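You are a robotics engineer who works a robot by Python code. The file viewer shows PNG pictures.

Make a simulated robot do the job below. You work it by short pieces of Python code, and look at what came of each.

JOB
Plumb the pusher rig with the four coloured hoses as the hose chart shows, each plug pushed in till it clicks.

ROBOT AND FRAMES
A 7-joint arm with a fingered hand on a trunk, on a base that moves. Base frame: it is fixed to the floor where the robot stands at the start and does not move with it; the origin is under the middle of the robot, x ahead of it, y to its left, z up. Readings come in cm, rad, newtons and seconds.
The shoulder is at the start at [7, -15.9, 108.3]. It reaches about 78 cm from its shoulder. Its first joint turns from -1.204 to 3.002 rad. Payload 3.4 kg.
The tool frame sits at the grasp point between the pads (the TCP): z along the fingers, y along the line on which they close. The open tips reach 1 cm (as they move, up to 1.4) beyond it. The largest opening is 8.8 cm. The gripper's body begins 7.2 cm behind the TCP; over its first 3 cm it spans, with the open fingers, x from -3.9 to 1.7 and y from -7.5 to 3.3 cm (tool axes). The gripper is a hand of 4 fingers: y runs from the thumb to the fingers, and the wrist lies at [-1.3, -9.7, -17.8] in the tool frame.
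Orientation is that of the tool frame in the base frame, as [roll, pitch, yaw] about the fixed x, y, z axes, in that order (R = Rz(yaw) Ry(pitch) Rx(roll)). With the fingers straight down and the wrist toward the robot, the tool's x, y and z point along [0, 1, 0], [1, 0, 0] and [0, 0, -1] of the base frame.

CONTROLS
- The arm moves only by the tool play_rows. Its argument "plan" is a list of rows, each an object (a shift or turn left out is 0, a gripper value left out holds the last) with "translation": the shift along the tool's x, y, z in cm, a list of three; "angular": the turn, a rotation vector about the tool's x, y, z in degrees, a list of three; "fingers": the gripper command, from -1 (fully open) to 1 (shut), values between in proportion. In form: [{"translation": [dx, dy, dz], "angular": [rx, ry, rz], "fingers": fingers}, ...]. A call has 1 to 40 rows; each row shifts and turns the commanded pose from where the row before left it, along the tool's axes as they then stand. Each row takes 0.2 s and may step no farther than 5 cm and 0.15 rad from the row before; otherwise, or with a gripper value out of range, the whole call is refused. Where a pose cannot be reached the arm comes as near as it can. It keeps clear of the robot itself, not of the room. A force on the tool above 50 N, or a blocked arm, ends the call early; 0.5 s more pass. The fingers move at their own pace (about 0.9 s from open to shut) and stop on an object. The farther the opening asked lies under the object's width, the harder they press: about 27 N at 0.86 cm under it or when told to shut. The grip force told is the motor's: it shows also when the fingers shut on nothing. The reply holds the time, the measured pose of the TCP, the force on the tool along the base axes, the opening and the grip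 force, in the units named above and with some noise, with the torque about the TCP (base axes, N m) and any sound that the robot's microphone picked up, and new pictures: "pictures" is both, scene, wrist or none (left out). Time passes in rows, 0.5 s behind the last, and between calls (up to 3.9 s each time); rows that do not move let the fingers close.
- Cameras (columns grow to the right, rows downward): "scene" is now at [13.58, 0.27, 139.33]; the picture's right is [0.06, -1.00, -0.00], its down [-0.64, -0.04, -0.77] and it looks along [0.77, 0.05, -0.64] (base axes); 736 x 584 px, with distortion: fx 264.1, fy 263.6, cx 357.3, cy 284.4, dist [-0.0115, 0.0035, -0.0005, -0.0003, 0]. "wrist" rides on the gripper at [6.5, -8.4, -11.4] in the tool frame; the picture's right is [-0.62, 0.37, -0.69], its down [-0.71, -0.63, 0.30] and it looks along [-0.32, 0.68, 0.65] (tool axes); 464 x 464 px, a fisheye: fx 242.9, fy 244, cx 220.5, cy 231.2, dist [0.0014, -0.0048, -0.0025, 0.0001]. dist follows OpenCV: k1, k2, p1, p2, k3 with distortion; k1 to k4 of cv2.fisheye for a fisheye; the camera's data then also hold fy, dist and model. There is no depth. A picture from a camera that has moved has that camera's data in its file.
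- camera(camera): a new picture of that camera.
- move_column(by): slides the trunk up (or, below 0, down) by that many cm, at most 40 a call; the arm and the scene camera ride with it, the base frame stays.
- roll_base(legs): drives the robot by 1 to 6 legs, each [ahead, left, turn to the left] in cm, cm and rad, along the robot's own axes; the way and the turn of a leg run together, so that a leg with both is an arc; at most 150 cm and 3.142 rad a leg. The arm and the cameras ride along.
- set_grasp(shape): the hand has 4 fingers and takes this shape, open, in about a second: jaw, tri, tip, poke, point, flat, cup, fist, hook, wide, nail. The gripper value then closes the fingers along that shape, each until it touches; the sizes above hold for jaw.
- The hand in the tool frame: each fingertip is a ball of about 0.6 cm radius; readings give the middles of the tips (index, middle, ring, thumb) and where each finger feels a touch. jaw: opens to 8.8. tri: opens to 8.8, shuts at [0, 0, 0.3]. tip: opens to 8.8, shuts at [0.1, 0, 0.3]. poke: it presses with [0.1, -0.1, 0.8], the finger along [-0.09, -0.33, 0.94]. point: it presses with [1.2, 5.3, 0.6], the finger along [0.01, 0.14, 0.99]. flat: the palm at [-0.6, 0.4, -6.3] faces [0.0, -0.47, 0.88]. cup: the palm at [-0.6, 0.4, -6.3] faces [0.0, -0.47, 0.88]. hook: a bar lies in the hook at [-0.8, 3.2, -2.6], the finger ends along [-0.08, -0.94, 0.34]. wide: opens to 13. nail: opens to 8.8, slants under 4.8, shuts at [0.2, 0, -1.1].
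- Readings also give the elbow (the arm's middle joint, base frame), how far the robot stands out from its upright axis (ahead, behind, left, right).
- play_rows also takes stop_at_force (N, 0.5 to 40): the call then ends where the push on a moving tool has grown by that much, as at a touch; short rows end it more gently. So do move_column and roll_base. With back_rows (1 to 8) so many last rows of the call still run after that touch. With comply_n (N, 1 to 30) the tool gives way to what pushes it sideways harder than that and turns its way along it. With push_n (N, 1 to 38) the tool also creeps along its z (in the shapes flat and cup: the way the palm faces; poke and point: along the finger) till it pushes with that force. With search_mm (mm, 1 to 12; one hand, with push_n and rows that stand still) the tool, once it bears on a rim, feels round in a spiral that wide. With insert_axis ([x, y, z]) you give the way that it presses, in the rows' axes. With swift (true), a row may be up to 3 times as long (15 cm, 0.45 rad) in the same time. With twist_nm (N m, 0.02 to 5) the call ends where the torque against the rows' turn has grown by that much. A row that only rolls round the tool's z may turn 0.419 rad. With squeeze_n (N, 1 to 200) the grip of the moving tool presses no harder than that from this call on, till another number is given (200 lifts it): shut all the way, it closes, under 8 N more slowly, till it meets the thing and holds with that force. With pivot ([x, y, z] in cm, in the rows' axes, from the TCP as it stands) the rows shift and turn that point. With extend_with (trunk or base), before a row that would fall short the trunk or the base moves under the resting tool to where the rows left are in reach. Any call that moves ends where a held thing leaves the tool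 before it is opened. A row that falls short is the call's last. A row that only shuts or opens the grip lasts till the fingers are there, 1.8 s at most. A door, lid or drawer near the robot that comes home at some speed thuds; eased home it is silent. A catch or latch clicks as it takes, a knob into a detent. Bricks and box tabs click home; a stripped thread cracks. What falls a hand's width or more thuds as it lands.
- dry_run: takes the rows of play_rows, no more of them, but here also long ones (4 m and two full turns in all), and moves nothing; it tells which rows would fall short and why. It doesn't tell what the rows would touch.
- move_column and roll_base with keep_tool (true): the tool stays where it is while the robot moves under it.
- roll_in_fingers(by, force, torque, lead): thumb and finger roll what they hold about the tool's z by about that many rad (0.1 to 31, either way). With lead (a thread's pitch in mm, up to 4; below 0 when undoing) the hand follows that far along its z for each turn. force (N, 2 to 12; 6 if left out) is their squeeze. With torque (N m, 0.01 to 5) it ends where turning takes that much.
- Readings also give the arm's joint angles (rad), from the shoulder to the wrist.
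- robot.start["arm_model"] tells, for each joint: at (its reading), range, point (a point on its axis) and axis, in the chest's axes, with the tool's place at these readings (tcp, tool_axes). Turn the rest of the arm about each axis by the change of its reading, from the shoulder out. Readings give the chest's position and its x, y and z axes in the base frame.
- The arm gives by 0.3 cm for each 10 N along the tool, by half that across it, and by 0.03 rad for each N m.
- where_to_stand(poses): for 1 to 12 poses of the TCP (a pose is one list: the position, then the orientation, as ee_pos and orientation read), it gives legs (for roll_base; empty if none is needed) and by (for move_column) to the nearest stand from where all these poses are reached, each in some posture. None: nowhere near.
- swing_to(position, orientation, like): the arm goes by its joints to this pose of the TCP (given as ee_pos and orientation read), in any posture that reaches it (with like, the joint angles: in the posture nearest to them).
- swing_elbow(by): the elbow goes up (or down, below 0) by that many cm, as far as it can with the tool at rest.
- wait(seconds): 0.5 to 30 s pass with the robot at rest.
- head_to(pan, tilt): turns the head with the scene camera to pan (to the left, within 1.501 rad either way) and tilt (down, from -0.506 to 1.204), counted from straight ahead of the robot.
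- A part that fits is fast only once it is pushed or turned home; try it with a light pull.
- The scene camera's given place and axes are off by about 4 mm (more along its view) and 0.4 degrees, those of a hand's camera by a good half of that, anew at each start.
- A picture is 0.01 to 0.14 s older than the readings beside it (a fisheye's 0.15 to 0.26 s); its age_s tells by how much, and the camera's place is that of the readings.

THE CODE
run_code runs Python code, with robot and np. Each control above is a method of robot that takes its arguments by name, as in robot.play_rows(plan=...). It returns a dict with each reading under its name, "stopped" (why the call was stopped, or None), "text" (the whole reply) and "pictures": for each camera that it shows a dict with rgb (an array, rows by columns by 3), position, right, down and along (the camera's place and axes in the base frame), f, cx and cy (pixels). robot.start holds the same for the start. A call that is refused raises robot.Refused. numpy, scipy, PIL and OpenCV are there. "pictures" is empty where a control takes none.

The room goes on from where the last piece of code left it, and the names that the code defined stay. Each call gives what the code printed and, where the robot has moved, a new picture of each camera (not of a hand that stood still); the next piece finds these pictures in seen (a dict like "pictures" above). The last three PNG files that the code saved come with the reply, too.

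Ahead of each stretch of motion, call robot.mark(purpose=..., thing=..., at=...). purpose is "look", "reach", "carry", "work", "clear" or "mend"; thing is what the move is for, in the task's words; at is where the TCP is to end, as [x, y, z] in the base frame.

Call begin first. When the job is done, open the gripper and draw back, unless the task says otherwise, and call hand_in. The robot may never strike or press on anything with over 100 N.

Request:
begin()

```text
The code runs in /workdir/runs/start0.
time_s: 0.0
ee_pos: [37.84, -47.81, 99.98]
orientation: [-3.141, -0.002, 1.571]
ft_force: [1.0, 0.0, 0.4]
moment: [0.02, 0.0, -0.02]
opening: 8.77
grip_force: 0.0
shape: jaw
fingertips: [[0.56, 4.91, 0.15], [-0.98, 4.98, 0.28], [-2.34, 4.95, -0.05], [0.07, -4.96, 0.07]]
joint angles: [2.539, 1.913, 1.185, 1.794, -1.693, -1.517, -0.096]
elbow: [3.88, -42.59, 102.07]
trunk travel left (down, up): [-70.6, 13.4]
robot x, y, heading: [0.21, -0.24, 0.0]
stands out: [44.2, 22.5, 22.7, 52.8]
chest position: [-0.01, -0.17, 108.32]
chest axes: [[1.0, 0.0, 0.0002], [0.0, 1.0, 0.002], [-0.0002, -0.002, 1.0]]
head pan, tilt: [0.063, 0.691]
at 0 s; pictures: scene, wrist
```

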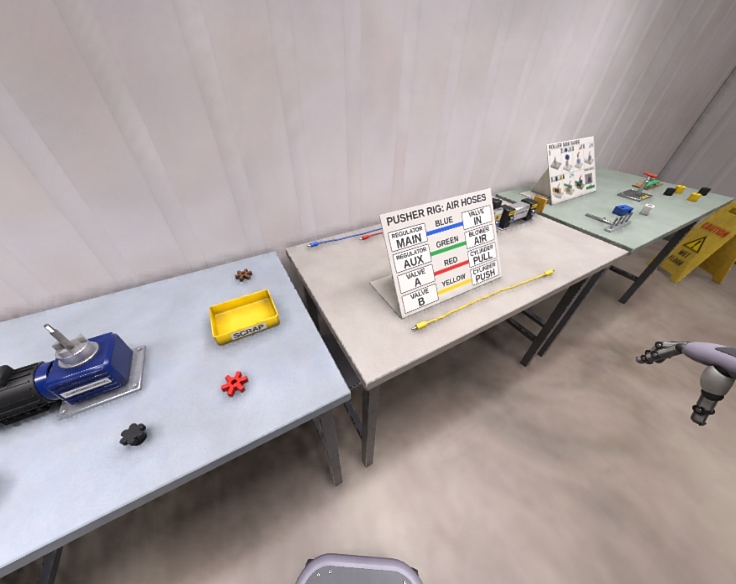

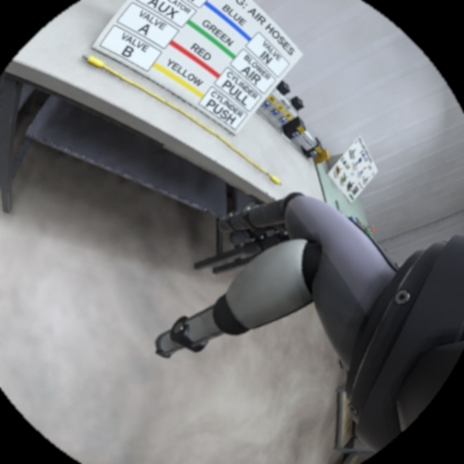

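```python
import numpy as np, cv2, json, time
from PIL import Image
print({k:(v if k!='pictures' else None) for k,v in robot.start.items()})
for k,p in robot.start['pictures'].items():
    print(k,{a:(b if a!='rgb' else b.shape) for a,b in p.items()})
def crop(p,box,s,name):
    rgb=p['rgb'] if isinstance(p,dict) else p
    x0,y0,x1,y1=box
    im=Image.fromarray(np.asarray(rgb,dtype=np.uint8)).crop(box).resize((int((x1-x0)*s),int((y1-y0)*s)),Image.BICUBIC)
    im.save(name)
crop(robot.start['pictures']['scene'],(280,150,640,400),3.5,'a.png')
```

```text
{'stopped': None, 'text': 'time_s: 0.0\nee_pos: [37.84, -47.81, 99.98]\norientation: [-3.141, -0.002, 1.571]\nft_force: [1.0, 0.0, 0.4]\nmoment: [0.02, 0.0, -0.02]\nopening: 8.77\ngrip_force: 0.0\nshape: jaw\nfingertips: [[0.56, 4.91, 0.15], [-0.98, 4.98, 0.28], [-2.34, 4.95, -0.05], [0.07, -4.96, 0.07]]\njoint angles: [2.539, 1.913, 1.185, 1.794, -1.693, -1.517, -0.096]\nelbow: [3.88, -42.59, 102.07]\ntrunk travel left (down, up): [-70.6, 13.4]\nrobot x, y, heading: [0.21, -0.24, 0.0]\nstands out: [44.2, 22.5, 22.7, 52.8]\nchest position: [-0.01, -0.17, 108.32]\nchest axes: [[1.0, 0.0, 0.0002], [0.0, 1.0, 0.002], [-0.0002, -0.002, 1.0]]\nhead pan, tilt: [0.063, 0.691]', 'time_s': 0.0, 'ee_pos': [37.84, -47.81, 99.98], 'orientation': [-3.141, -0.002, 1.571], 'ft_force': [1.0, 0.0, 0.4], 'moment': [0.02, 0.0, -0.02], 'opening': 8.77, 'grip_force': 0.0, 'shape': 'jaw', 'fingertips': [[0.56, 4.91, 0.15], [-0.98, 4.98, 0.28], [-2.34, 4.95, -0.05], [0.07, -4.96, 0.07]], 'joint angles': [2.539, 1.913, 1.185, 1.794, -1.693, -1.517, -0.096], 'elbow': [3.88, -42.59, 102.07], 'trunk travel left (down, up)': [-70.6, 13.4], 'robot x, y, heading': [0.21, -0.24, 0.0], 'stands out': [44.2, 22.5, 22.7, 52.8], 'chest position': [-0.01, -0.17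, 108.32], 'chest axes': [[1.0, 0.0, 0.0002], [0.0, 1.0, 0.002], [-0.0002, -0.002, 1.0]], 'head pan, tilt': [0.063, 0.691], 'pictures': None, 'arm_model': {'at': [2.53945, 1.91288, 1.1849, 1.79333, -1.69332, -1.51599, -0.09564], 'range': [[-1.15192, 2.96706], [-0.40143, 2.56563], [-2.56563, 2.56563], [0.03491, 2.51327], [-2.86234, 2.86234], [-2.00713, 2.00713], [-3.00197, 3.00197]], 'point': [[7.02, -9.0, 0.04], [7.02, -15.67, 0.06], [5.42, -23.57, -2.25], [4.0, -42.92, -6.17], [11.71, -46.62, -1.43], [28.14, -48.49, 9.59], [31.45, -48.5, 5.2]], 'axis': [[0.0, -1.0, 0.002], [0.8241, -0.0011, -0.5665], [-0.19, -0.9426, -0.2745], [-0.5626, -0.1246, 0.8173], [0.8267, -0.094, 0.5547], [-0.0764, -0.9956, -0.0549], [0.6019, -0.0022, -0.7986]], 'slides': [False, False, False, False, False, False, False], 'tcp': [37.83, -47.28, -8.19], 'tool_axes': [[0.0002, 1.0, -0.0026], [1.0, -0.0002, 0.0001], [0.0001, -0.0026, -1.0]]}}
scene {'position': array([ 13.58,   0.27, 139.33]), 'right': array([ 0.0627, -0.998 , -0.002 ]), 'down': array([-0.6363, -0.0384, -0.7705]), 'along': array([ 0.7689,  0.0495, -0.6375]), 'f': 264.1, 'cx': 357.3, 'cy': 284.4, 'fy': 263.6, 'dist': array([-0.0115,  0.0035, -0.0005, -0.0003,  0.    ]), 'model': 'radial', 'age_s': 0.028, 'rgb': (584, 736, 3)}
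wrist {'position': array([ 29.46, -41.1 , 111.38]), 'right': array([ 0.3683, -0.6198,  0.693 ]), 'down': array([-0.6276, -0.7157, -0.3065]), 'along': array([ 0.6859, -0.3219, -0.6525]), 'f': 242.9, 'cx': 220.5, 'cy': 231.2, 'fy': 244.0, 'dist': array([ 0.0014, -0.0048, -0.0025,  0.0001]), 'model': 'fisheye', 'age_s': 0.19, 'rgb': (464, 464, 3)}
at 0 s; pictures: a.png
```

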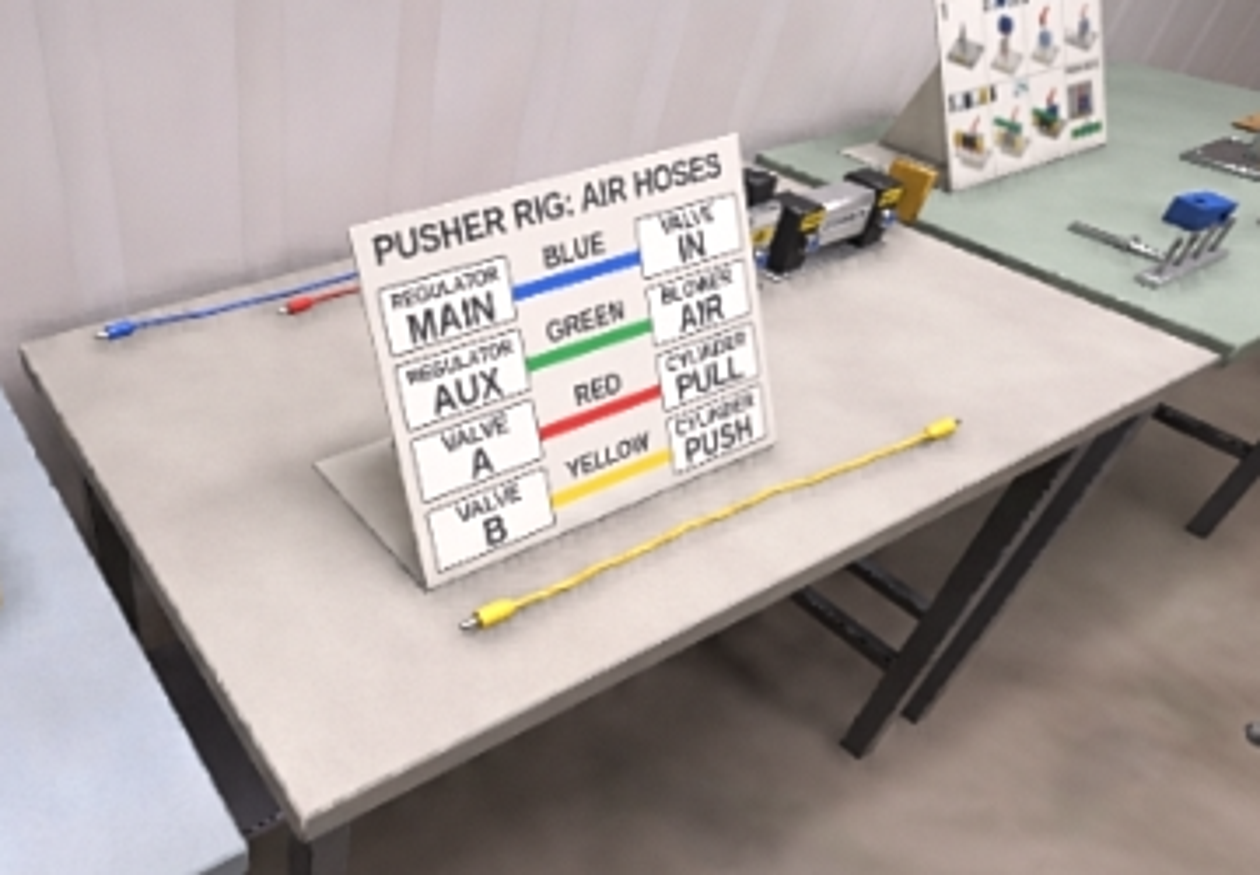

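```python
from scipy.spatial.transform import Rotation as Rot
np.set_printoptions(precision=3,suppress=True,linewidth=160)
def Kmat(p): return np.array([[p['f'],0,p['cx']],[0,p.get('fy',p['f']),p['cy']],[0,0,1.]])
def camR(p):
    R=np.array([p['right'],p['down'],p['along']],float).T
    U,_,Vt=np.linalg.svd(R); return U@Vt
def ray(p,uv):
    uv=np.array(uv,float).reshape(-1,1,2)
    if p['model']=='fisheye':
        x=(uv[:,0,0]-p['cx'])/p['f']; y=(uv[:,0,1]-p['cy'])/p['fy']
        td=np.hypot(x,y); t=td.copy(); k=p['dist']
        for _ in range(20):
            t=td/(1+k[0]*t**2+k[1]*t**4+k[2]*t**6+k[3]*t**8)
        s=np.sin(t)/np.maximum(td,1e-9)
        d=np.stack([x*s,y*s,np.cos(t)],1)
    else:
        n=cv2.undistortPoints(uv,Kmat(p),np.array(p['dist'],float)).reshape(-1,2)
        d=np.c_[n,np.ones(len(n))]; d/=np.linalg.norm(d,axis=1)[:,None]
    d=d@camR(p).T
    return d[0] if len(d)==1 else d
def proj(p,X):
    X=np.array(X,float); one=X.ndim==1; X=X.reshape(-1,3)
    c=(X-p['position'])@camR(p); k=p['dist']
    if p['model']=='fisheye':
        r=np.hypot(c[:,0],c[:,1]); t=np.arctan2(r,c[:,2])
        td=t*(1+k[0]*t**2+k[1]*t**4+k[2]*t**6+k[3]*t**8)
        x=c[:,0]/np.maximum(r,1e-9)*td; y=c[:,1]/np.maximum(r,1e-9)*td
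    else:
        a=c[:,0]/c[:,2]; b=c[:,1]/c[:,2]; r2=a*a+b*b
        g=1+k[0]*r2+k[1]*r2**2+k[4]*r2**3
        x=a*g+2*k[2]*a*b+k[3]*(r2+2*a*a); y=b*g+k[2]*(r2+2*b*b)+2*k[3]*a*b
    o=np.stack([x*p['f']+p['cx'],y*p['fy']+p['cy']],1)
    return o[0] if one else o
def onz(p,uv,z):
    d=ray(p,uv); t=(z-p['position'][2])/d[...,2]
    return p['position']+d*np.asarray(t)[...,None]
def tri(obs):
    A=np.zeros((3,3)); b=np.zeros(3)
    for p,uv in obs:
        d=ray(p,uv); M=np.eye(3)-np.outer(d,d); A+=M; b+=M@p['position']
    X=np.linalg.solve(A,b)
    return X,[np.round(proj(p,X)-np.array(uv),1).tolist() for p,uv in obs]
S0=robot.start['pictures']['scene']; W0=robot.start['pictures']['wrist']
print(onz(S0,(368,465),0), onz(S0,(524,366),0))
for z in (70,75,80):
    print(z); print(onz(S0,[(366,386),(286,249),(629,250),(402,318),(501,277),(414,329),(554,271),(308,245),(351,394),(276,251)],z))
print(tri([(S0,(420,326)),(W0,(95,61))]), tri([(S0,(549,272)),(W0,(274,179))]))
```

```text
[53.284 -1.844  0.   ] [110.365 -94.237   0.   ]
70
[[  52.513    0.397   70.   ]
 [ 122.426   42.422   70.   ]
 [ 131.689 -126.122   70.   ]
 [  79.352  -11.449   70.   ]
 [ 105.831  -55.285   70.   ]
 [  74.44   -15.204   70.   ]
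 [ 111.625  -80.22    70.   ]
 [ 126.801   32.37    70.   ]
 [  49.899    4.417   70.   ]
 [ 120.336   46.804   70.   ]]
75
[[  49.705    0.388   75.   ]
 [ 114.576   39.382   75.   ]
 [ 123.171 -117.007   75.   ]
 [  74.608  -10.603   75.   ]
 [  99.178  -51.279   75.   ]
 [  70.051  -14.088   75.   ]
 [ 104.554  -74.415   75.   ]
 [ 118.635   30.055   75.   ]
 [  47.28     4.118   75.   ]
 [ 112.637   43.448   75.   ]]
80
[[  46.897    0.379   80.   ]
 [ 106.726   36.342   80.   ]
 [ 114.653 -107.892   80.   ]
 [  69.865   -9.758   80.   ]
 [  92.525  -47.272   80.   ]
 [  65.661  -12.972   80.   ]
 [  97.483  -68.61    80.   ]
 [ 110.47    27.74    80.   ]
 [  44.661    3.819   80.   ]
 [ 104.938   40.092   80.   ]]
(array([ 64.261, -14.108,  82.724]), [[-0.1, 0.6], [0.8, -0.4]]) (array([ 91.803, -62.284,  82.762]), [[-1.5, 1.7], [2.4, -0.3]])
at 0 s; pictures: none, as the robot has not moved
```

```python
robot.mark(purpose="look",thing="pusher rig",at=[37.8,-47.8,100])
r=robot.head_to(pan=-0.8,tilt=0.75)
S1=r['pictures']['scene']
print(r['text'])
print(onz(S0,[(300,583),(360,555),(420,583)],25))
```

```text
time_s: 1.6
ee_pos: [37.82, -47.82, 100.01]
orientation: [-3.141, -0.002, 1.571]
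ft_force: [0.0, 0.5, 0.2]
moment: [0.0, 0.0, -0.02]
opening: 8.77
grip_force: 0.0
shape: jaw
fingertips: [[0.56, 4.91, 0.15], [-0.98, 4.98, 0.28], [-2.34, 4.95, -0.05], [0.07, -4.96, 0.07]]
joint angles: [2.539, 1.913, 1.185, 1.792, -1.693, -1.517, -0.096]
elbow: [3.88, -42.59, 102.07]
trunk travel left (down, up): [-70.6, 13.4]
robot x, y, heading: [0.21, -0.24, 0.0]
stands out: [44.2, 22.5, 22.7, 52.8]
chest position: [-0.01, -0.18, 108.32]
chest axes: [[1.0, 0.0, 0.0002], [0.0, 1.0, 0.002], [-0.0002, -0.002, 1.0]]
head pan, tilt: [-0.799, 0.75]
[[ 15.577  17.119  25.   ]
 [ 22.322   0.197  25.   ]
 [ 17.722 -17.35   25.   ]]
at 2 s; pictures: scene, wrist
```

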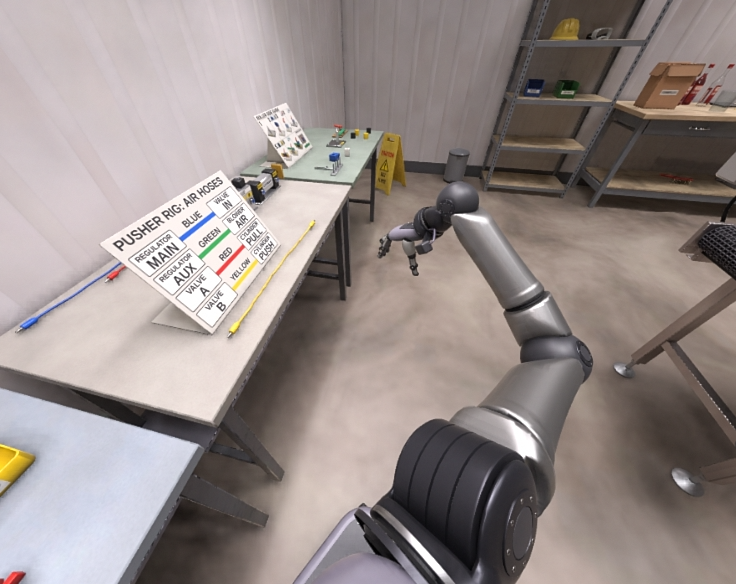

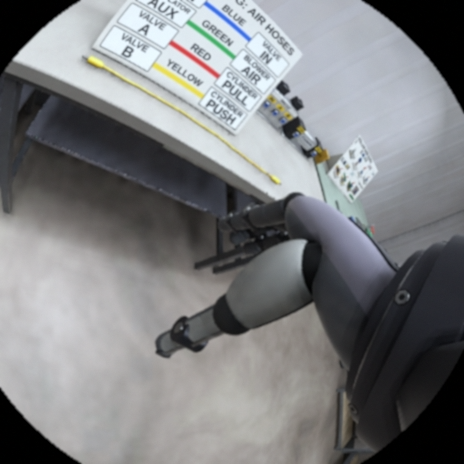

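```python
print(S1['position'])
print('other bench feet',onz(S1,[(623,370),(688,482)],0), 'top corner',onz(S1,[(681,254),(703,224)],80))
print(onz(S1,[(217,424),(349,186),(233,332),(313,221),(21,327),(110,279)],82.3))
O=np.array([45.8,0.4]); th=0.56
U=np.array([np.sin(th),-np.cos(th)]); V=np.array([np.cos(th),np.sin(th)])
def uv(X):
    X=np.array(X); d=X[...,:2]-O
    return np.stack([d@U,d@V],-1)
print(uv(onz(S1,[(217,424),(349,186),(233,332),(313,221),(21,327),(110,279),(262,203),(280,188)],82.3)))
print(uv(onz(S1,[(623,370),(688,482)],0)),uv(onz(S1,[(681,254),(703,224)],80)))
print(uv([0.2,-0.2]), uv([37.8,-47.8]))
crop(S1,(180,130,380,280),6,'a.png')
```

```text
[ 10.82  -6.28 138.82]
other bench feet [[ -45.449 -167.064    0.   ]
 [ -74.091 -122.105    0.   ]] top corner [[ -20.865 -147.774   80.   ]
 [ -26.661 -183.823   80.   ]]
[[  44.58    -0.465   82.3  ]
 [ 108.797 -100.745   82.3  ]
 [  63.725  -13.61    82.3  ]
 [  93.899  -64.774   82.3  ]
 [ 106.352   25.643   82.3  ]
 [ 112.198    4.216   82.3  ]]
[[  0.084  -1.493]
 [119.159  -0.352]
 [ 21.392   7.745]
 [ 80.769   6.132]
 [ 10.778  64.712]
 [ 32.037  58.284]
 [ 91.782  35.15 ]
 [109.411  33.995]]
[[  93.415 -166.266]
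 [  40.109 -166.651]] [[  90.129 -135.19 ]
 [ 117.594 -159.25 ]]
[-23.714 -38.954] [ 36.588 -32.381]
at 2 s; pictures: a.png
```

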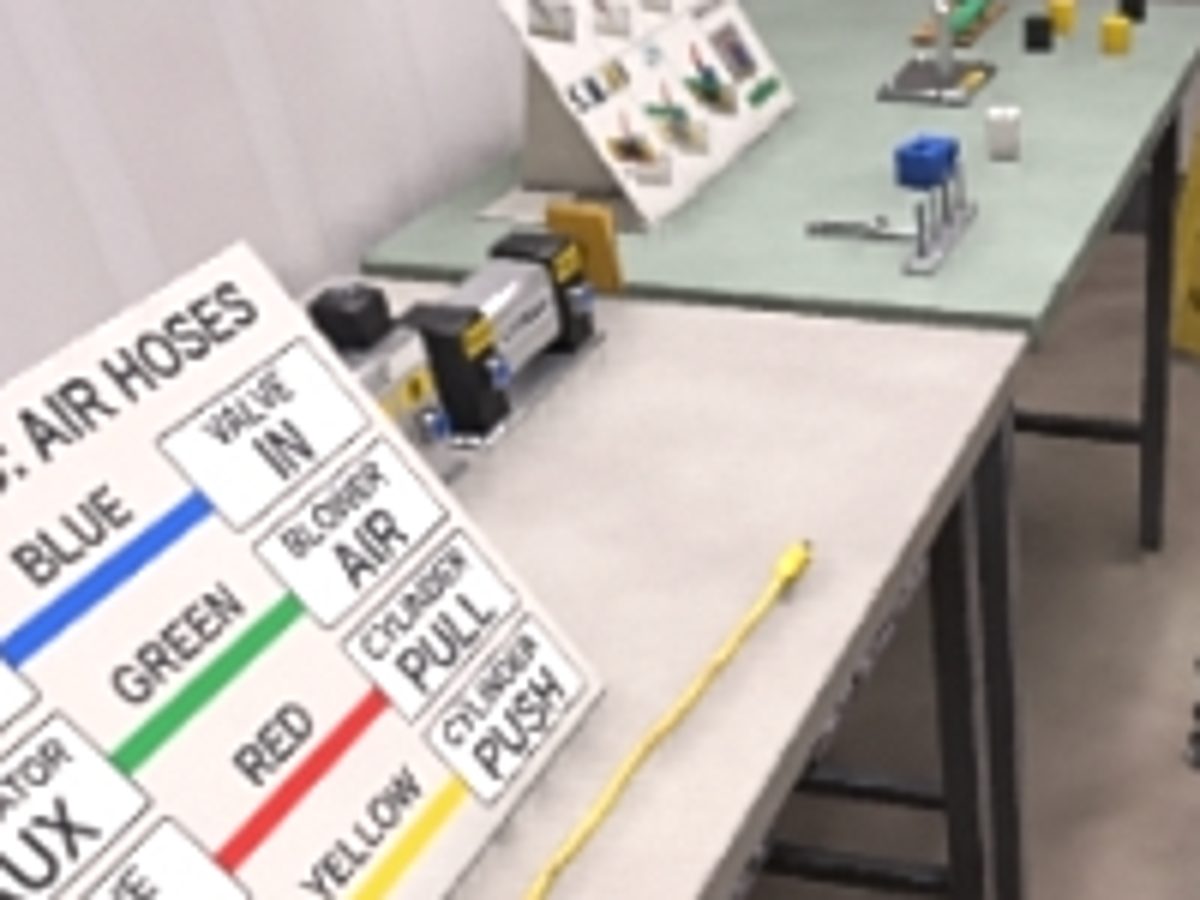

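```python
def xy(u,v): return O+u*U+v*V
def leg_to(r,P,h):
    x,y,h0=r['robot x, y, heading']; d=np.array(P)-[x,y]; dth=h-h0
    a=-(h0+dth/2); c,s=np.cos(a),np.sin(a)
    l=np.array([c*d[0]-s*d[1],s*d[0]+c*d[1]])
    if abs(dth)>1e-3: l*= (dth/2)/np.sin(dth/2)
    return [float(l[0]),float(l[1]),float(dth)]
leg=leg_to(r,xy(86,-33),0.56); print(leg, xy(86,-33))
robot.mark(purpose="reach",thing="pusher rig",at=[*xy(134,5).round(1).tolist(),100])
r=robot.roll_base(legs=[leg]); print(r['text'])
r=robot.head_to(pan=0.2,tilt=0.72); S2=r['pictures']['scene']
print(uv(r['robot x, y, heading'][:2]))
```

```text
[36.518448720755345, -105.12271158091166, 0.56] [ 63.523 -89.993]
time_s: 7.3
ee_pos: [119.38, -109.12, 100.09]
orientation: [3.141, -0.004, 2.117]
ft_force: [0.9, -0.4, 0.3]
moment: [0.0, -0.03, 0.0]
opening: 8.77
grip_force: 0.0
shape: jaw
fingertips: [[0.56, 4.91, 0.15], [-0.98, 4.98, 0.28], [-2.34, 4.95, -0.05], [0.07, -4.96, 0.07]]
joint angles: [2.539, 1.913, 1.185, 1.794, -1.693, -1.517, -0.094]
elbow: [88.14, -122.7, 102.04]
trunk travel left (down, up): [-70.6, 13.4]
robot x, y, heading: [62.36, -88.05, 0.548]
stands out: [44.2, 23.4, 26.0, 52.7]
chest position: [62.5, -88.12, 108.33]
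chest axes: [[0.8544, 0.5197, 0.0004], [-0.5197, 0.8544, 0.0016], [0.0005, -0.0016, 1.0]]
head pan, tilt: [-0.799, 0.75]
[ 83.736 -32.953]
at 9 s; pictures: scene, wrist
```

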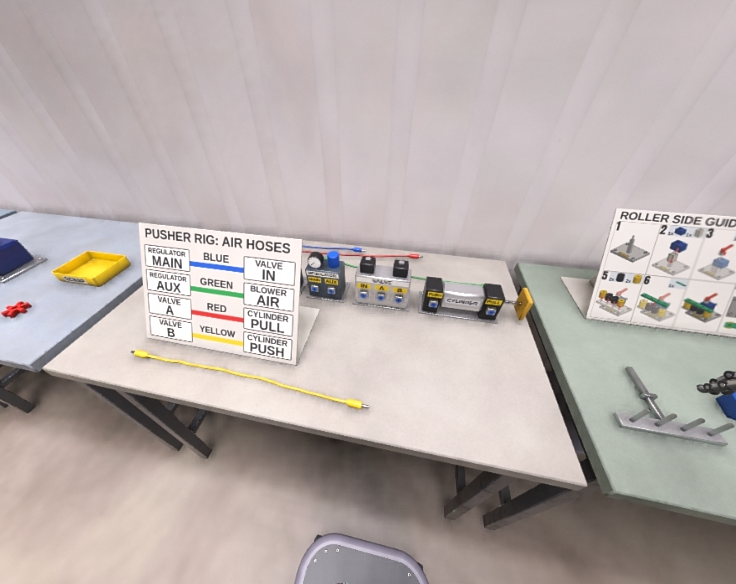

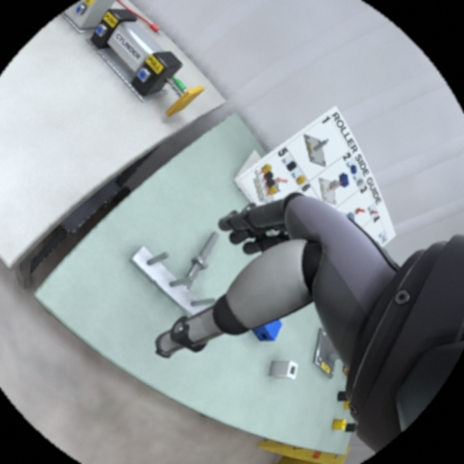

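```python
S2b=seen['scene']; W2=seen['wrist']
def stack(cam,n=6):
    ps=[robot.camera(camera=cam)['pictures'][cam] for _ in range(n)]
    p=dict(ps[-1]); p['rgb']=np.mean([np.asarray(q['rgb'],float) for q in ps],0).round().astype(np.uint8)
    for k in ('position','right','down','along'): p[k]=np.mean([q[k] for q in ps],0)
    return p
def gcrop(p,box,s,name,step=10,pts=None):
    rgb=p['rgb']; x0,y0,x1,y1=box
    im=cv2.resize(np.ascontiguousarray(rgb[y0:y1,x0:x1]),None,fx=s,fy=s,interpolation=cv2.INTER_CUBIC)
    for x in range((x0//step+1)*step,x1,step):
        X=int((x-x0+0.5)*s); cv2.line(im,(X,0),(X,8),(255,0,0),1); cv2.putText(im,str(x),(X-12,20),0,0.38,(255,0,0),1)
    for y in range((y0//step+1)*step,y1,step):
        Y=int((y-y0+0.5)*s); cv2.line(im,(0,Y),(8,Y),(255,0,0),1); cv2.putText(im,str(y),(10,Y+4),0,0.38,(255,0,0),1)
    if pts is not None:
        for q in np.array(pts).reshape(-1,2):
            cv2.drawMarker(im,(int(round((q[0]-x0+0.5)*s-0.5)),int(round((q[1]-y0+0.5)*s-0.5))),(255,0,255),cv2.MARKER_CROSS,9,1)
    Image.fromarray(im).save(name)
def px(box,s,XY): return (np.array(XY,float)+0.5)/s-0.5+np.array(box[:2])
S2=stack('scene')
gcrop(S2,(290,230,430,320),9,'a.png')
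gcrop(S2,(410,245,550,335),9,'b.png')
gcrop(W2,(60,0,240,130),7,'c.png')
print(S2['position'],uv(S2['position']))
```

```text
[ 73.05 -79.86 139.09] [ 82.476 -19.545]
at 9 s; pictures: a.png, b.png, c.png
```

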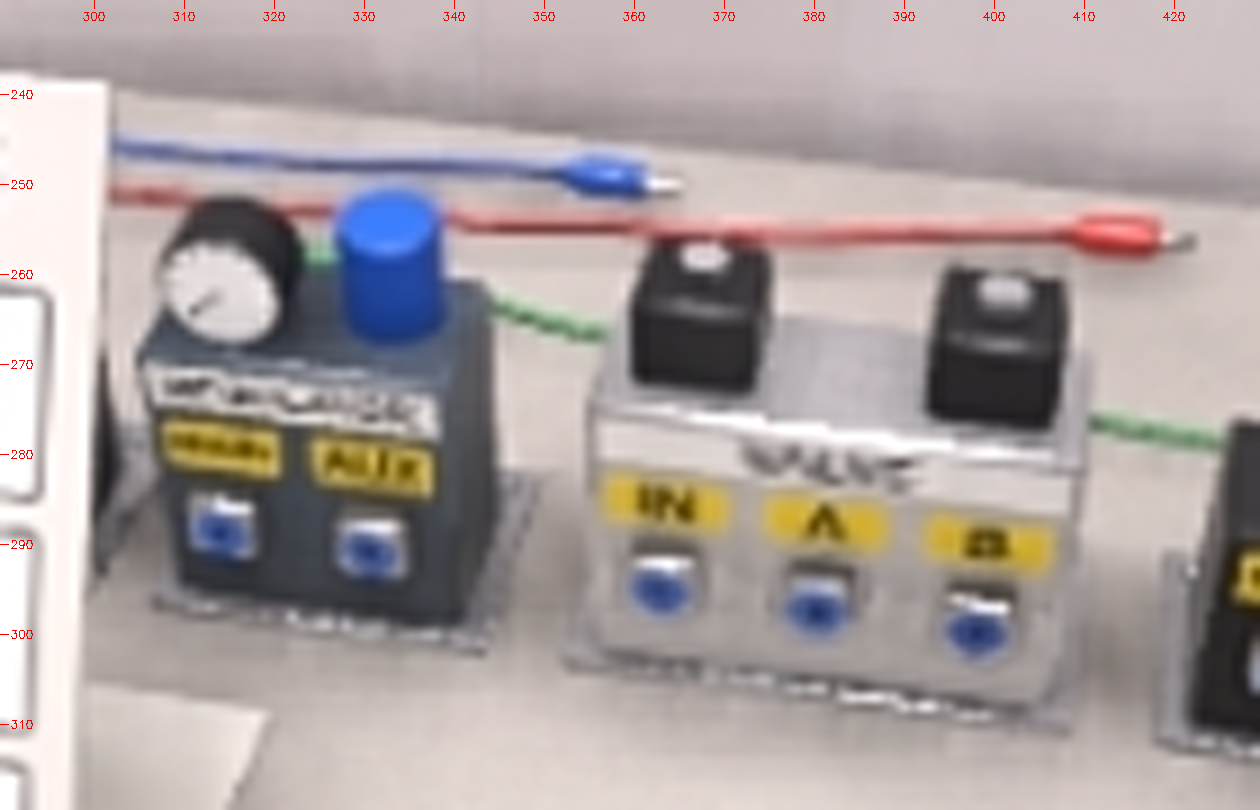

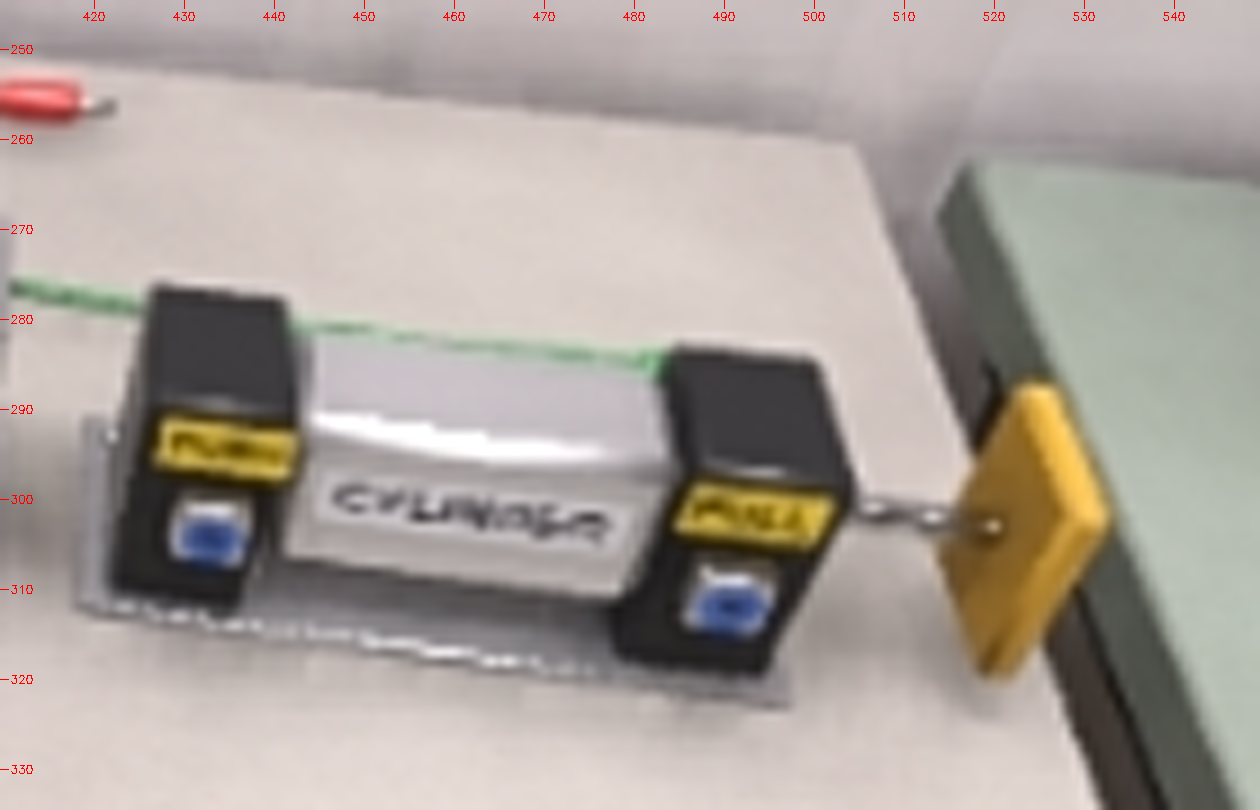

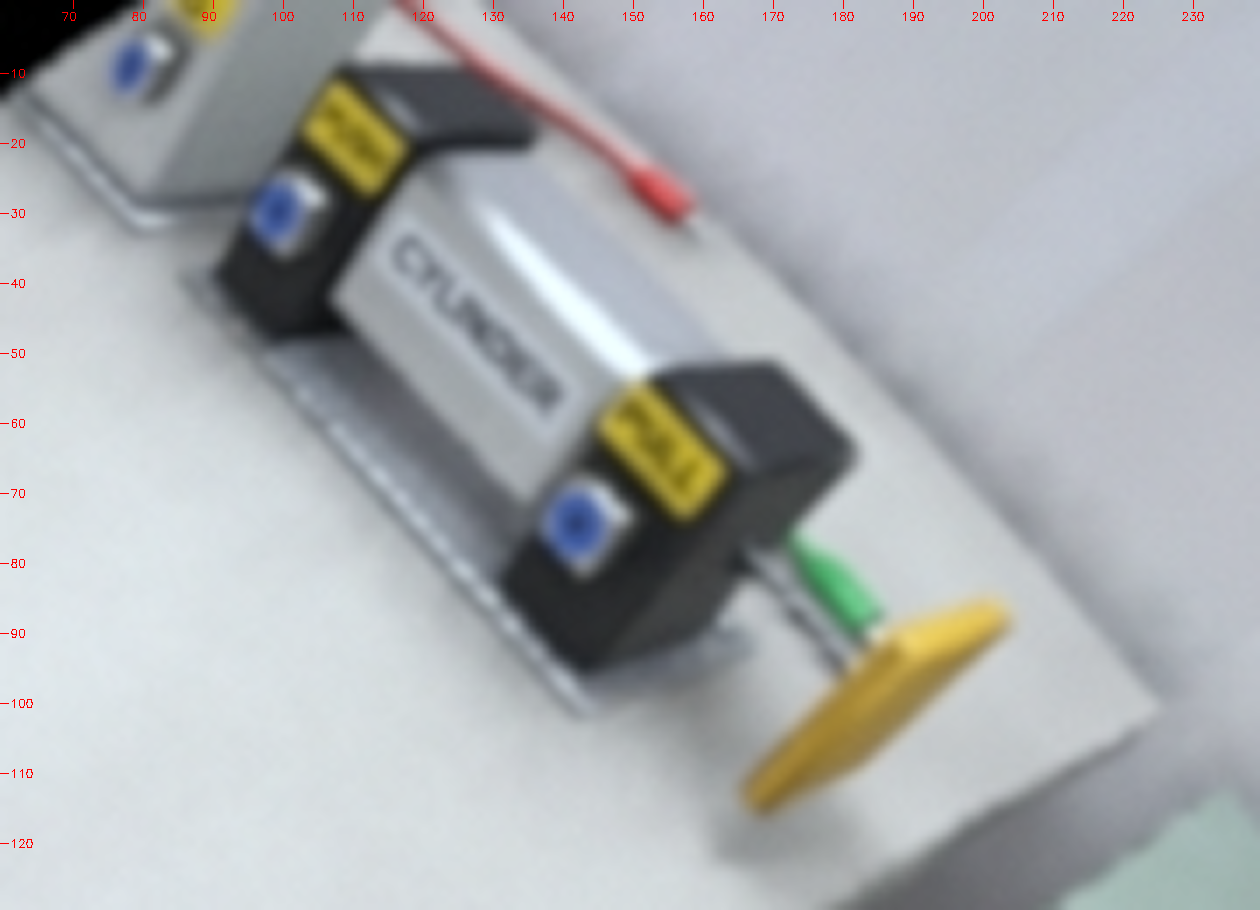

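```python
def T(X):
    X=np.array(X,float); return np.concatenate([uv(X),X[...,2:3]],-1)
def B(t):
    t=np.array(t,float); return np.concatenate([O+t[...,0:1]*U+t[...,1:2]*V,t[...,2:3]],-1)
ba,bb,bc=(290,230),(410,245),(60,0)
for n,a,w in [('PUSH',px(bb,9,(209,540)),px(bc,7,(279,211))),('PULL',px(bb,9,(729,607)),px(bc,7,(578,524))),('B',px(ba,9,(976,634)),px(bc,7,(130,68))),
   ('red',px(ba,9,(1120,237)),px(bc,7,(664,198))),('corner',px(bb,9,(856,146)),px(bc,7,(1165,708)))]:
    X,e=tri([(S2,a),(W2,w)]); print(n,T(X),e)
for n,a in [('MAIN',(221,532)),('AUX',(369,551)),('IN',(661,591)),('A',(817,611)),('B',(976,634))]:
    print(n,T(onz(S2,px(ba,9,a),87)))
print('table',T(onz(S2,[(44,366),(587,484),(505,261)],82.3)))
print('plates',T(onz(S2,px(ba,9,[(152,605),(485,655),(565,665),(1068,730),(1160,745)]),82.3)),T(onz(S2,px(bb,9,[(76,606),(788,708)]),82.3)))
print('chart bottom',T(onz(S2,[(148,339),(296,365),(319,309)],82.3)))
print('blue',T(onz(S2,px(ba,9,[(565,175),(648,182),(682,186)]),83)),'red',T(onz(S2,px(ba,9,[(1072,237),(1162,237),(1196,240)]),83)))
print('green',T(onz(W2,px(bc,7,[(800,550),(875,615)]),83)),T(onz(S2,px(ba,9,[(320,255),(550,320),(1150,432)]),82.8)))
print('yellow',T(onz(S2,[(132,352),(136,353),(148,356),(347,401),(362,405),(369,407)],83)))
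print('chart top', T(tri([(S2,(302,239)),(S1,(220,171)),(S0,(490,188))])[0]),T(tri([(S2,(138,223)),(S1,(100,244)),(S0,(380,215))])[0]))
gcrop(S2,(110,210,330,400),5,'a.png',20)
gcrop(S2,(330,385,385,425),20,'b.png',5)
```

```text
PUSH [93.313 34.245 86.591] [[-0.5, 1.4], [1.8, -1.0]]
PULL [108.431  34.077  86.638] [[-0.7, 1.6], [2.3, -1.2]]
B [83.754 34.403 86.499] [[-0.4, 1.3], [1.6, -0.9]]
red [87.994 63.539 81.999] [[-0.5, 1.2], [1.5, -0.6]]
corner [120.863  67.362  81.3  ] [[-1.0, 1.4], [1.9, -0.5]]
MAIN [59.236 34.693 87.   ]
AUX [64.232 34.689 87.   ]
IN [73.845 34.565 87.   ]
A [78.829 34.561 87.   ]
B [83.825 34.44  87.   ]
table [[  1.076   0.501  82.3  ]
 [119.947  -0.915  82.3  ]
 [120.835  66.7    82.3  ]]
plates [[55.949 35.544 82.3  ]
 [67.772 35.278 82.3  ]
 [70.514 35.308 82.3  ]
 [87.211 35.386 82.3  ]
 [90.168 35.26  82.3  ]] [[ 90.038  35.415  82.3  ]
 [111.906  35.066  82.3  ]]
chart bottom [[19.808 12.289 82.3  ]
 [61.264 12.249 82.3  ]
 [61.3   31.245 82.3  ]]
blue [[64.868 63.181 83.   ]
 [68.412 63.299 83.   ]
 [69.87  63.263 83.   ]] red [[86.145 62.503 83.   ]
 [89.763 63.176 83.   ]
 [91.131 63.215 83.   ]]
green [[109.44   47.602  83.   ]
 [112.823  48.435  83.   ]] [[56.177 55.94  82.8  ]
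 [66.259 53.353 82.8  ]
 [89.515 50.672 82.8  ]]
yellow [[19.708  7.637 83.   ]
 [20.939  7.572 83.   ]
 [24.581  7.379 83.   ]
 [75.39   5.58  83.   ]
 [78.702  5.325 83.   ]
 [80.226  5.179 83.   ]]
chart top [ 61.359  27.183 108.7  ] [ 19.597  27.333 108.652]
at 9 s; pictures: a.png, b.png
```

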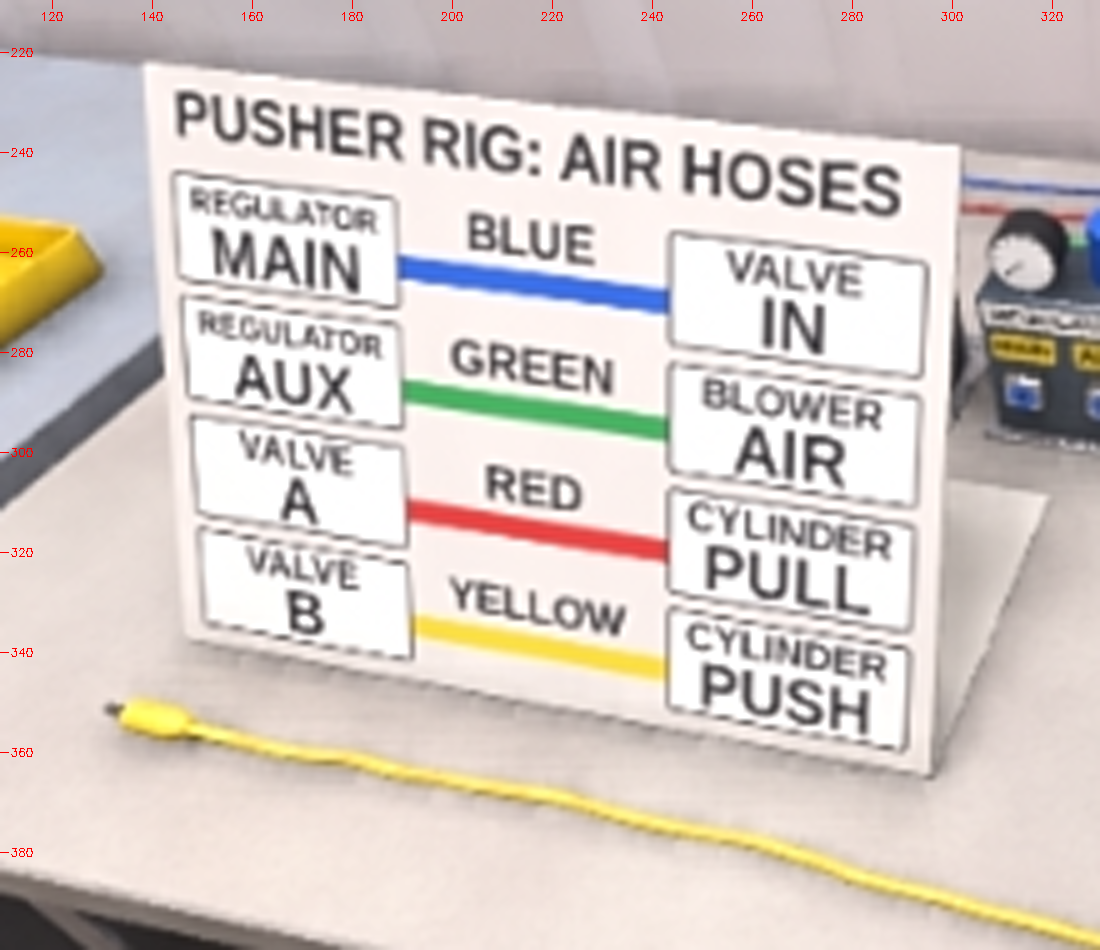

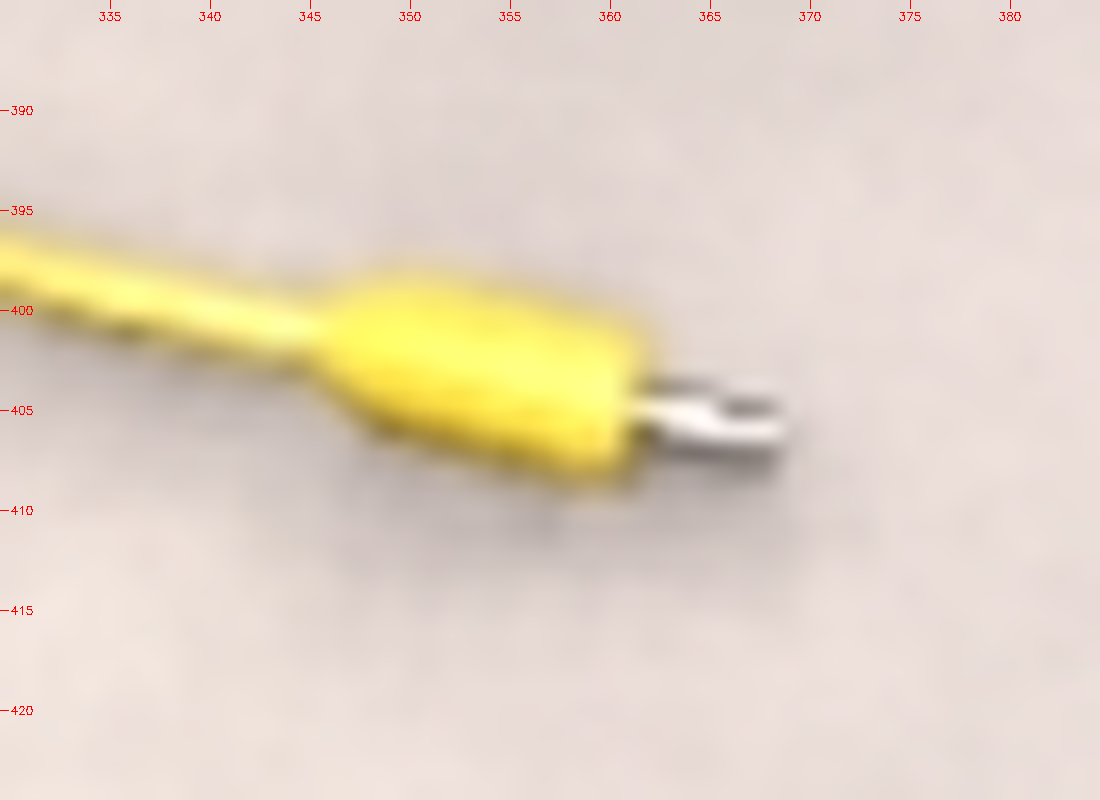

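```python
from scipy.optimize import least_squares
AM=robot.start['arm_model']; q0=np.array(AM['at']); PT=np.array(AM['point']); AX=np.array(AM['axis']); AX/=np.linalg.norm(AX,axis=1)[:,None]
RNG=np.array(AM['range']); TCP0=np.array(AM['tcp']); RT0=np.array(AM['tool_axes']).T
def rod(a,t):
    K=np.array([[0,-a[2],a[1]],[a[2],0,-a[0]],[-a[1],a[0],0]]); return np.eye(3)+np.sin(t)*K+(1-np.cos(t))*K@K
def fk(q):
    R=np.eye(3); t=np.zeros(3); pts=[]; axs=[]
    for i in range(7):
        pts.append(R@PT[i]+t); axs.append(R@AX[i])
        Ri=rod(AX[i],q[i]-q0[i]); ti=PT[i]-Ri@PT[i]
        t=R@ti+t; R=R@Ri
    return R@TCP0+t,R@RT0,np.array(pts),np.array(axs)
def Rz(a): return rod(np.array([0,0,1.]),a)
U3=np.r_[U,0]; V3=np.r_[V,0]; Z3=np.array([0,0,1.])
RTB=np.array([U3,V3,Z3]).T   # table -> base
Rdef=np.array([[-1,0,0],[0,1,0],[0,0,-1.]]).T  # tool in table axes: x=-U,y=V,z=-Z
def toolR(yaw=0,lean=0,roll=0):
    # plug along tool -x; yaw: plug direction from +U (deg, ccw); roll about plug axis (+: wrist lower); lean: hand leans toward hose side
    return RTB@Rz(np.radians(yaw))@rod(np.array([1.,0,0]),np.radians(roll))@rod(np.array([0,1.,0]),np.radians(-lean))@Rdef
def ik(P,R,chest,h,qi,w=0.02,iters=60):
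    Rc=Rz(h); p=Rc.T@(P-chest); Rr=Rc.T@R; q=np.array(qi,float)
    for it in range(iters):
        pp,RR,pts,axs=fk(q)
        e=np.r_[(p-pp)/30,Rot.from_matrix(Rr@RR.T).as_rotvec()]
        J=np.vstack([np.cross(axs,pp-pts).T/30,axs.T])
        mid=RNG.mean(1); half=(RNG[:,1]-RNG[:,0])/2; g=-((q-mid)/half)**5*w
        Jp=J.T@np.linalg.inv(J@J.T+1e-3*np.eye(6))
        dq=Jp@e+(np.eye(7)-Jp@J)@g
        m=np.abs(dq).max(); dq*=min(1,0.3/max(m,1e-9))
        q=np.clip(q+dq,RNG[:,0]+0.02,RNG[:,1]-0.02)
        if np.linalg.norm(e)<1e-4 and it>15: break
    pp,RR,pts,axs=fk(q)
    return q,np.linalg.norm(p-pp),np.linalg.norm(Rot.from_matrix(Rr@RR.T).as_rotvec()),pts@Rc.T+chest
print(RT0.T@(PT[5]-TCP0),RT0.T@(PT[6]-TCP0),RT0.T@AX[6])
q=q0.copy(); 
for a in (0.035,0.2,0.4,0.6): q[3]=a; pts=fk(q)[2]; print(a,np.linalg.norm(pts[5]-pts[1]))
def pose6(t,R): return [*B(t).tolist(),*Rot.from_matrix(R).as_euler('xyz').tolist()]
def show_stand(poses):
    s=robot.where_to_stand(poses=poses)
    print({k:v for k,v in s.items() if k not in('pictures','text')} if isinstance(s,dict) else s)
    return s
s=show_stand([pose6([67,63.3,83],toolR(0))])
s=show_stand([pose6([88,63,83],toolR(0))])
s=show_stand([pose6([111,48,83],toolR(0)),pose6([50,32,86.5],toolR(90,10,30))])
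```

```text
[ -1.258  -9.688 -17.778] [ -1.256  -6.378 -13.387] [-0.     0.602  0.799]
0.035 57.284625419422326
0.2 57.478007594853054
0.4 57.18854560214015
0.6 56.32794950389816
{'stopped': None, 'legs': [[30.0, 30.0, 0.0], [0.0, 0.0, 0.262]], 'by': 0.0}
{'stopped': None, 'legs': [[30.0, 7.5, 0.0], [0.0, 0.0, 0.262]], 'by': 0.0}
{'stopped': None, 'legs': [[30.0, 0.0, 0.0]], 'by': 0.0}
at 9 s; pictures: scene, wrist
```

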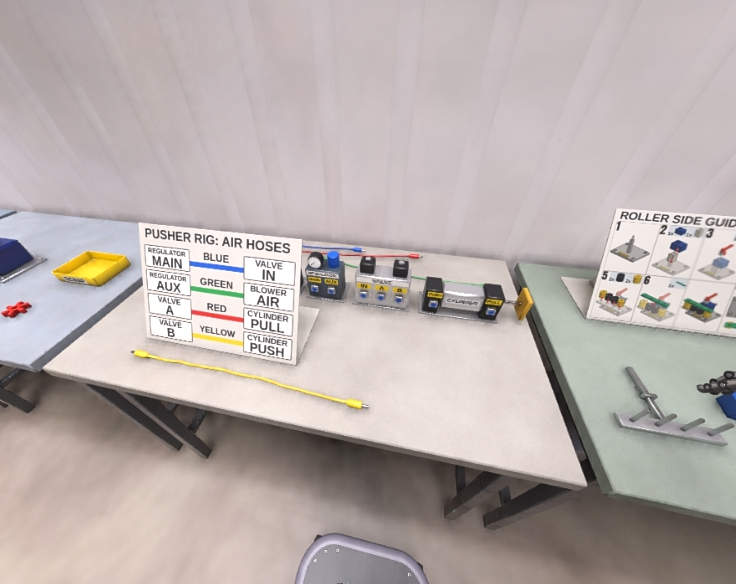

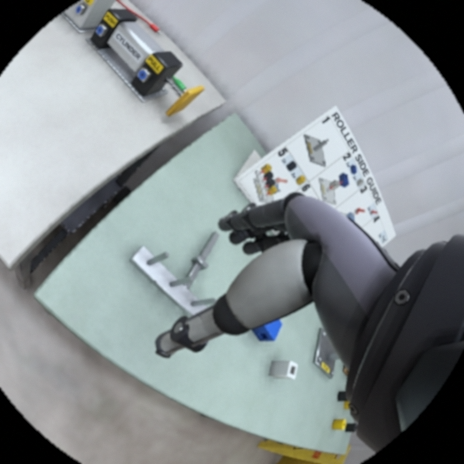

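```python
def onv(p,uvp,v):
    d=ray(p,uvp); c=p['position']; t=(v-T(c)[1])/(d@V3)
    return T(c+d*np.asarray(t)[...,None])
print('valve face',onv(S2,px(ba,9,[(600,655),(1055,705),(592,405),(1085,455)]),36.1))
print('valve top back',T(onz(S2,px(ba,9,[(1092,350),(780,315)]),92.2)))
print('coil base front',T(onz(S2,px(ba,9,[(636,385),(757,395),(930,420),(1058,432)]),92.2)))
print('coil top front',onv(S2,px(ba,9,[(632,305),(765,315),(930,335),(1068,345)]),37.8))
print('reg face',onv(S2,px(ba,9,[(180,590),(460,622),(137,348),(440,380)]),36.1))
print('reg top back',T(onz(S2,px(ba,9,[(487,283)]),92.2)))
print('knob', T(onz(S2,px(ba,9,[(396,345)]),92.2)), onv(S2,px(ba,9,[(388,222),(235,197)]),39.5))
print('cyl face',onv(S2,px(bb,9,[(110,595),(240,608),(160,412),(300,425),(612,655),(770,675),(682,478),(845,487)]),36.1))
print('cyl top back',T(onz(S2,px(bb,9,[(152,285),(288,298),(668,346),(818,360)]),90.2)))
print('pusher',T(tri([(S2,px(bb,9,(1100,515))),(W2,px(bc,7,(900,650)))])[0]),T(tri([(S2,px(bb,9,(1035,385))),(W2,px(bc,7,(1000,607)))])[0]),T(tri([(S2,px(bb,9,(995,678))),(W2,px(bc,7,(755,810)))])[0]))
print('cap',T(tri([(S2,px(bb,9,(818,360))),(W2,px(bc,7,(858,455)))])[0]),T(tri([(S2,px(bb,9,(850,487))),(W2,px(bc,7,(740,470)))])[0]))
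W2s=stack('wrist'); gcrop(W2s,(140,170,420,400),4.5,'a.png',20)
gcrop(S1,(360,170,520,290),8,'b.png',20)
gcrop(S0,(620,320,736,440),8,'c.png',20)
```

```text
valve face [[71.556 36.1   82.185]
 [86.716 36.1   82.648]
 [71.356 36.1   93.027]
 [86.313 36.1   93.326]]
valve top back [[86.435 42.796 92.2  ]
 [76.319 42.822 92.2  ]]
coil base front [[72.332 38.339 92.2  ]
 [76.161 38.537 92.2  ]
 [81.613 38.29  92.2  ]
 [85.547 38.427 92.2  ]]
coil top front [[72.286 37.8   95.735]
 [76.362 37.8   95.913]
 [81.338 37.8   95.849]
 [85.403 37.8   96.044]]
reg face [[56.816 36.1   82.646]
 [66.739 36.1   82.88 ]
 [56.731 36.1   93.177]
 [66.569 36.1   93.314]]
reg top back [66.486 42.8   92.2  ]
knob [64.354 38.962 92.2  ] [[64.236 39.5   96.623]
 [59.3   39.5   96.952]]
cyl face [[ 91.119  36.1    82.311]
 [ 95.223  36.1    82.496]
 [ 91.335  36.1    90.443]
 [ 95.437  36.1    90.598]
 [106.723  36.1    82.57 ]
 [111.472  36.1    82.598]
 [106.482  36.1    90.327]
 [110.901  36.1    90.738]]
cyl top back [[ 91.191  42.543  90.2  ]
 [ 95.492  42.671  90.2  ]
 [107.147  42.429  90.2  ]
 [111.66   42.584  90.2  ]]
pusher [117.346  35.342  90.663] [117.217  41.229  90.633] [117.422  35.599  83.601]
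cap [110.957  41.202  90.606] [110.666  35.406  90.635]
at 9 s; pictures: a.png, b.png, c.png
```

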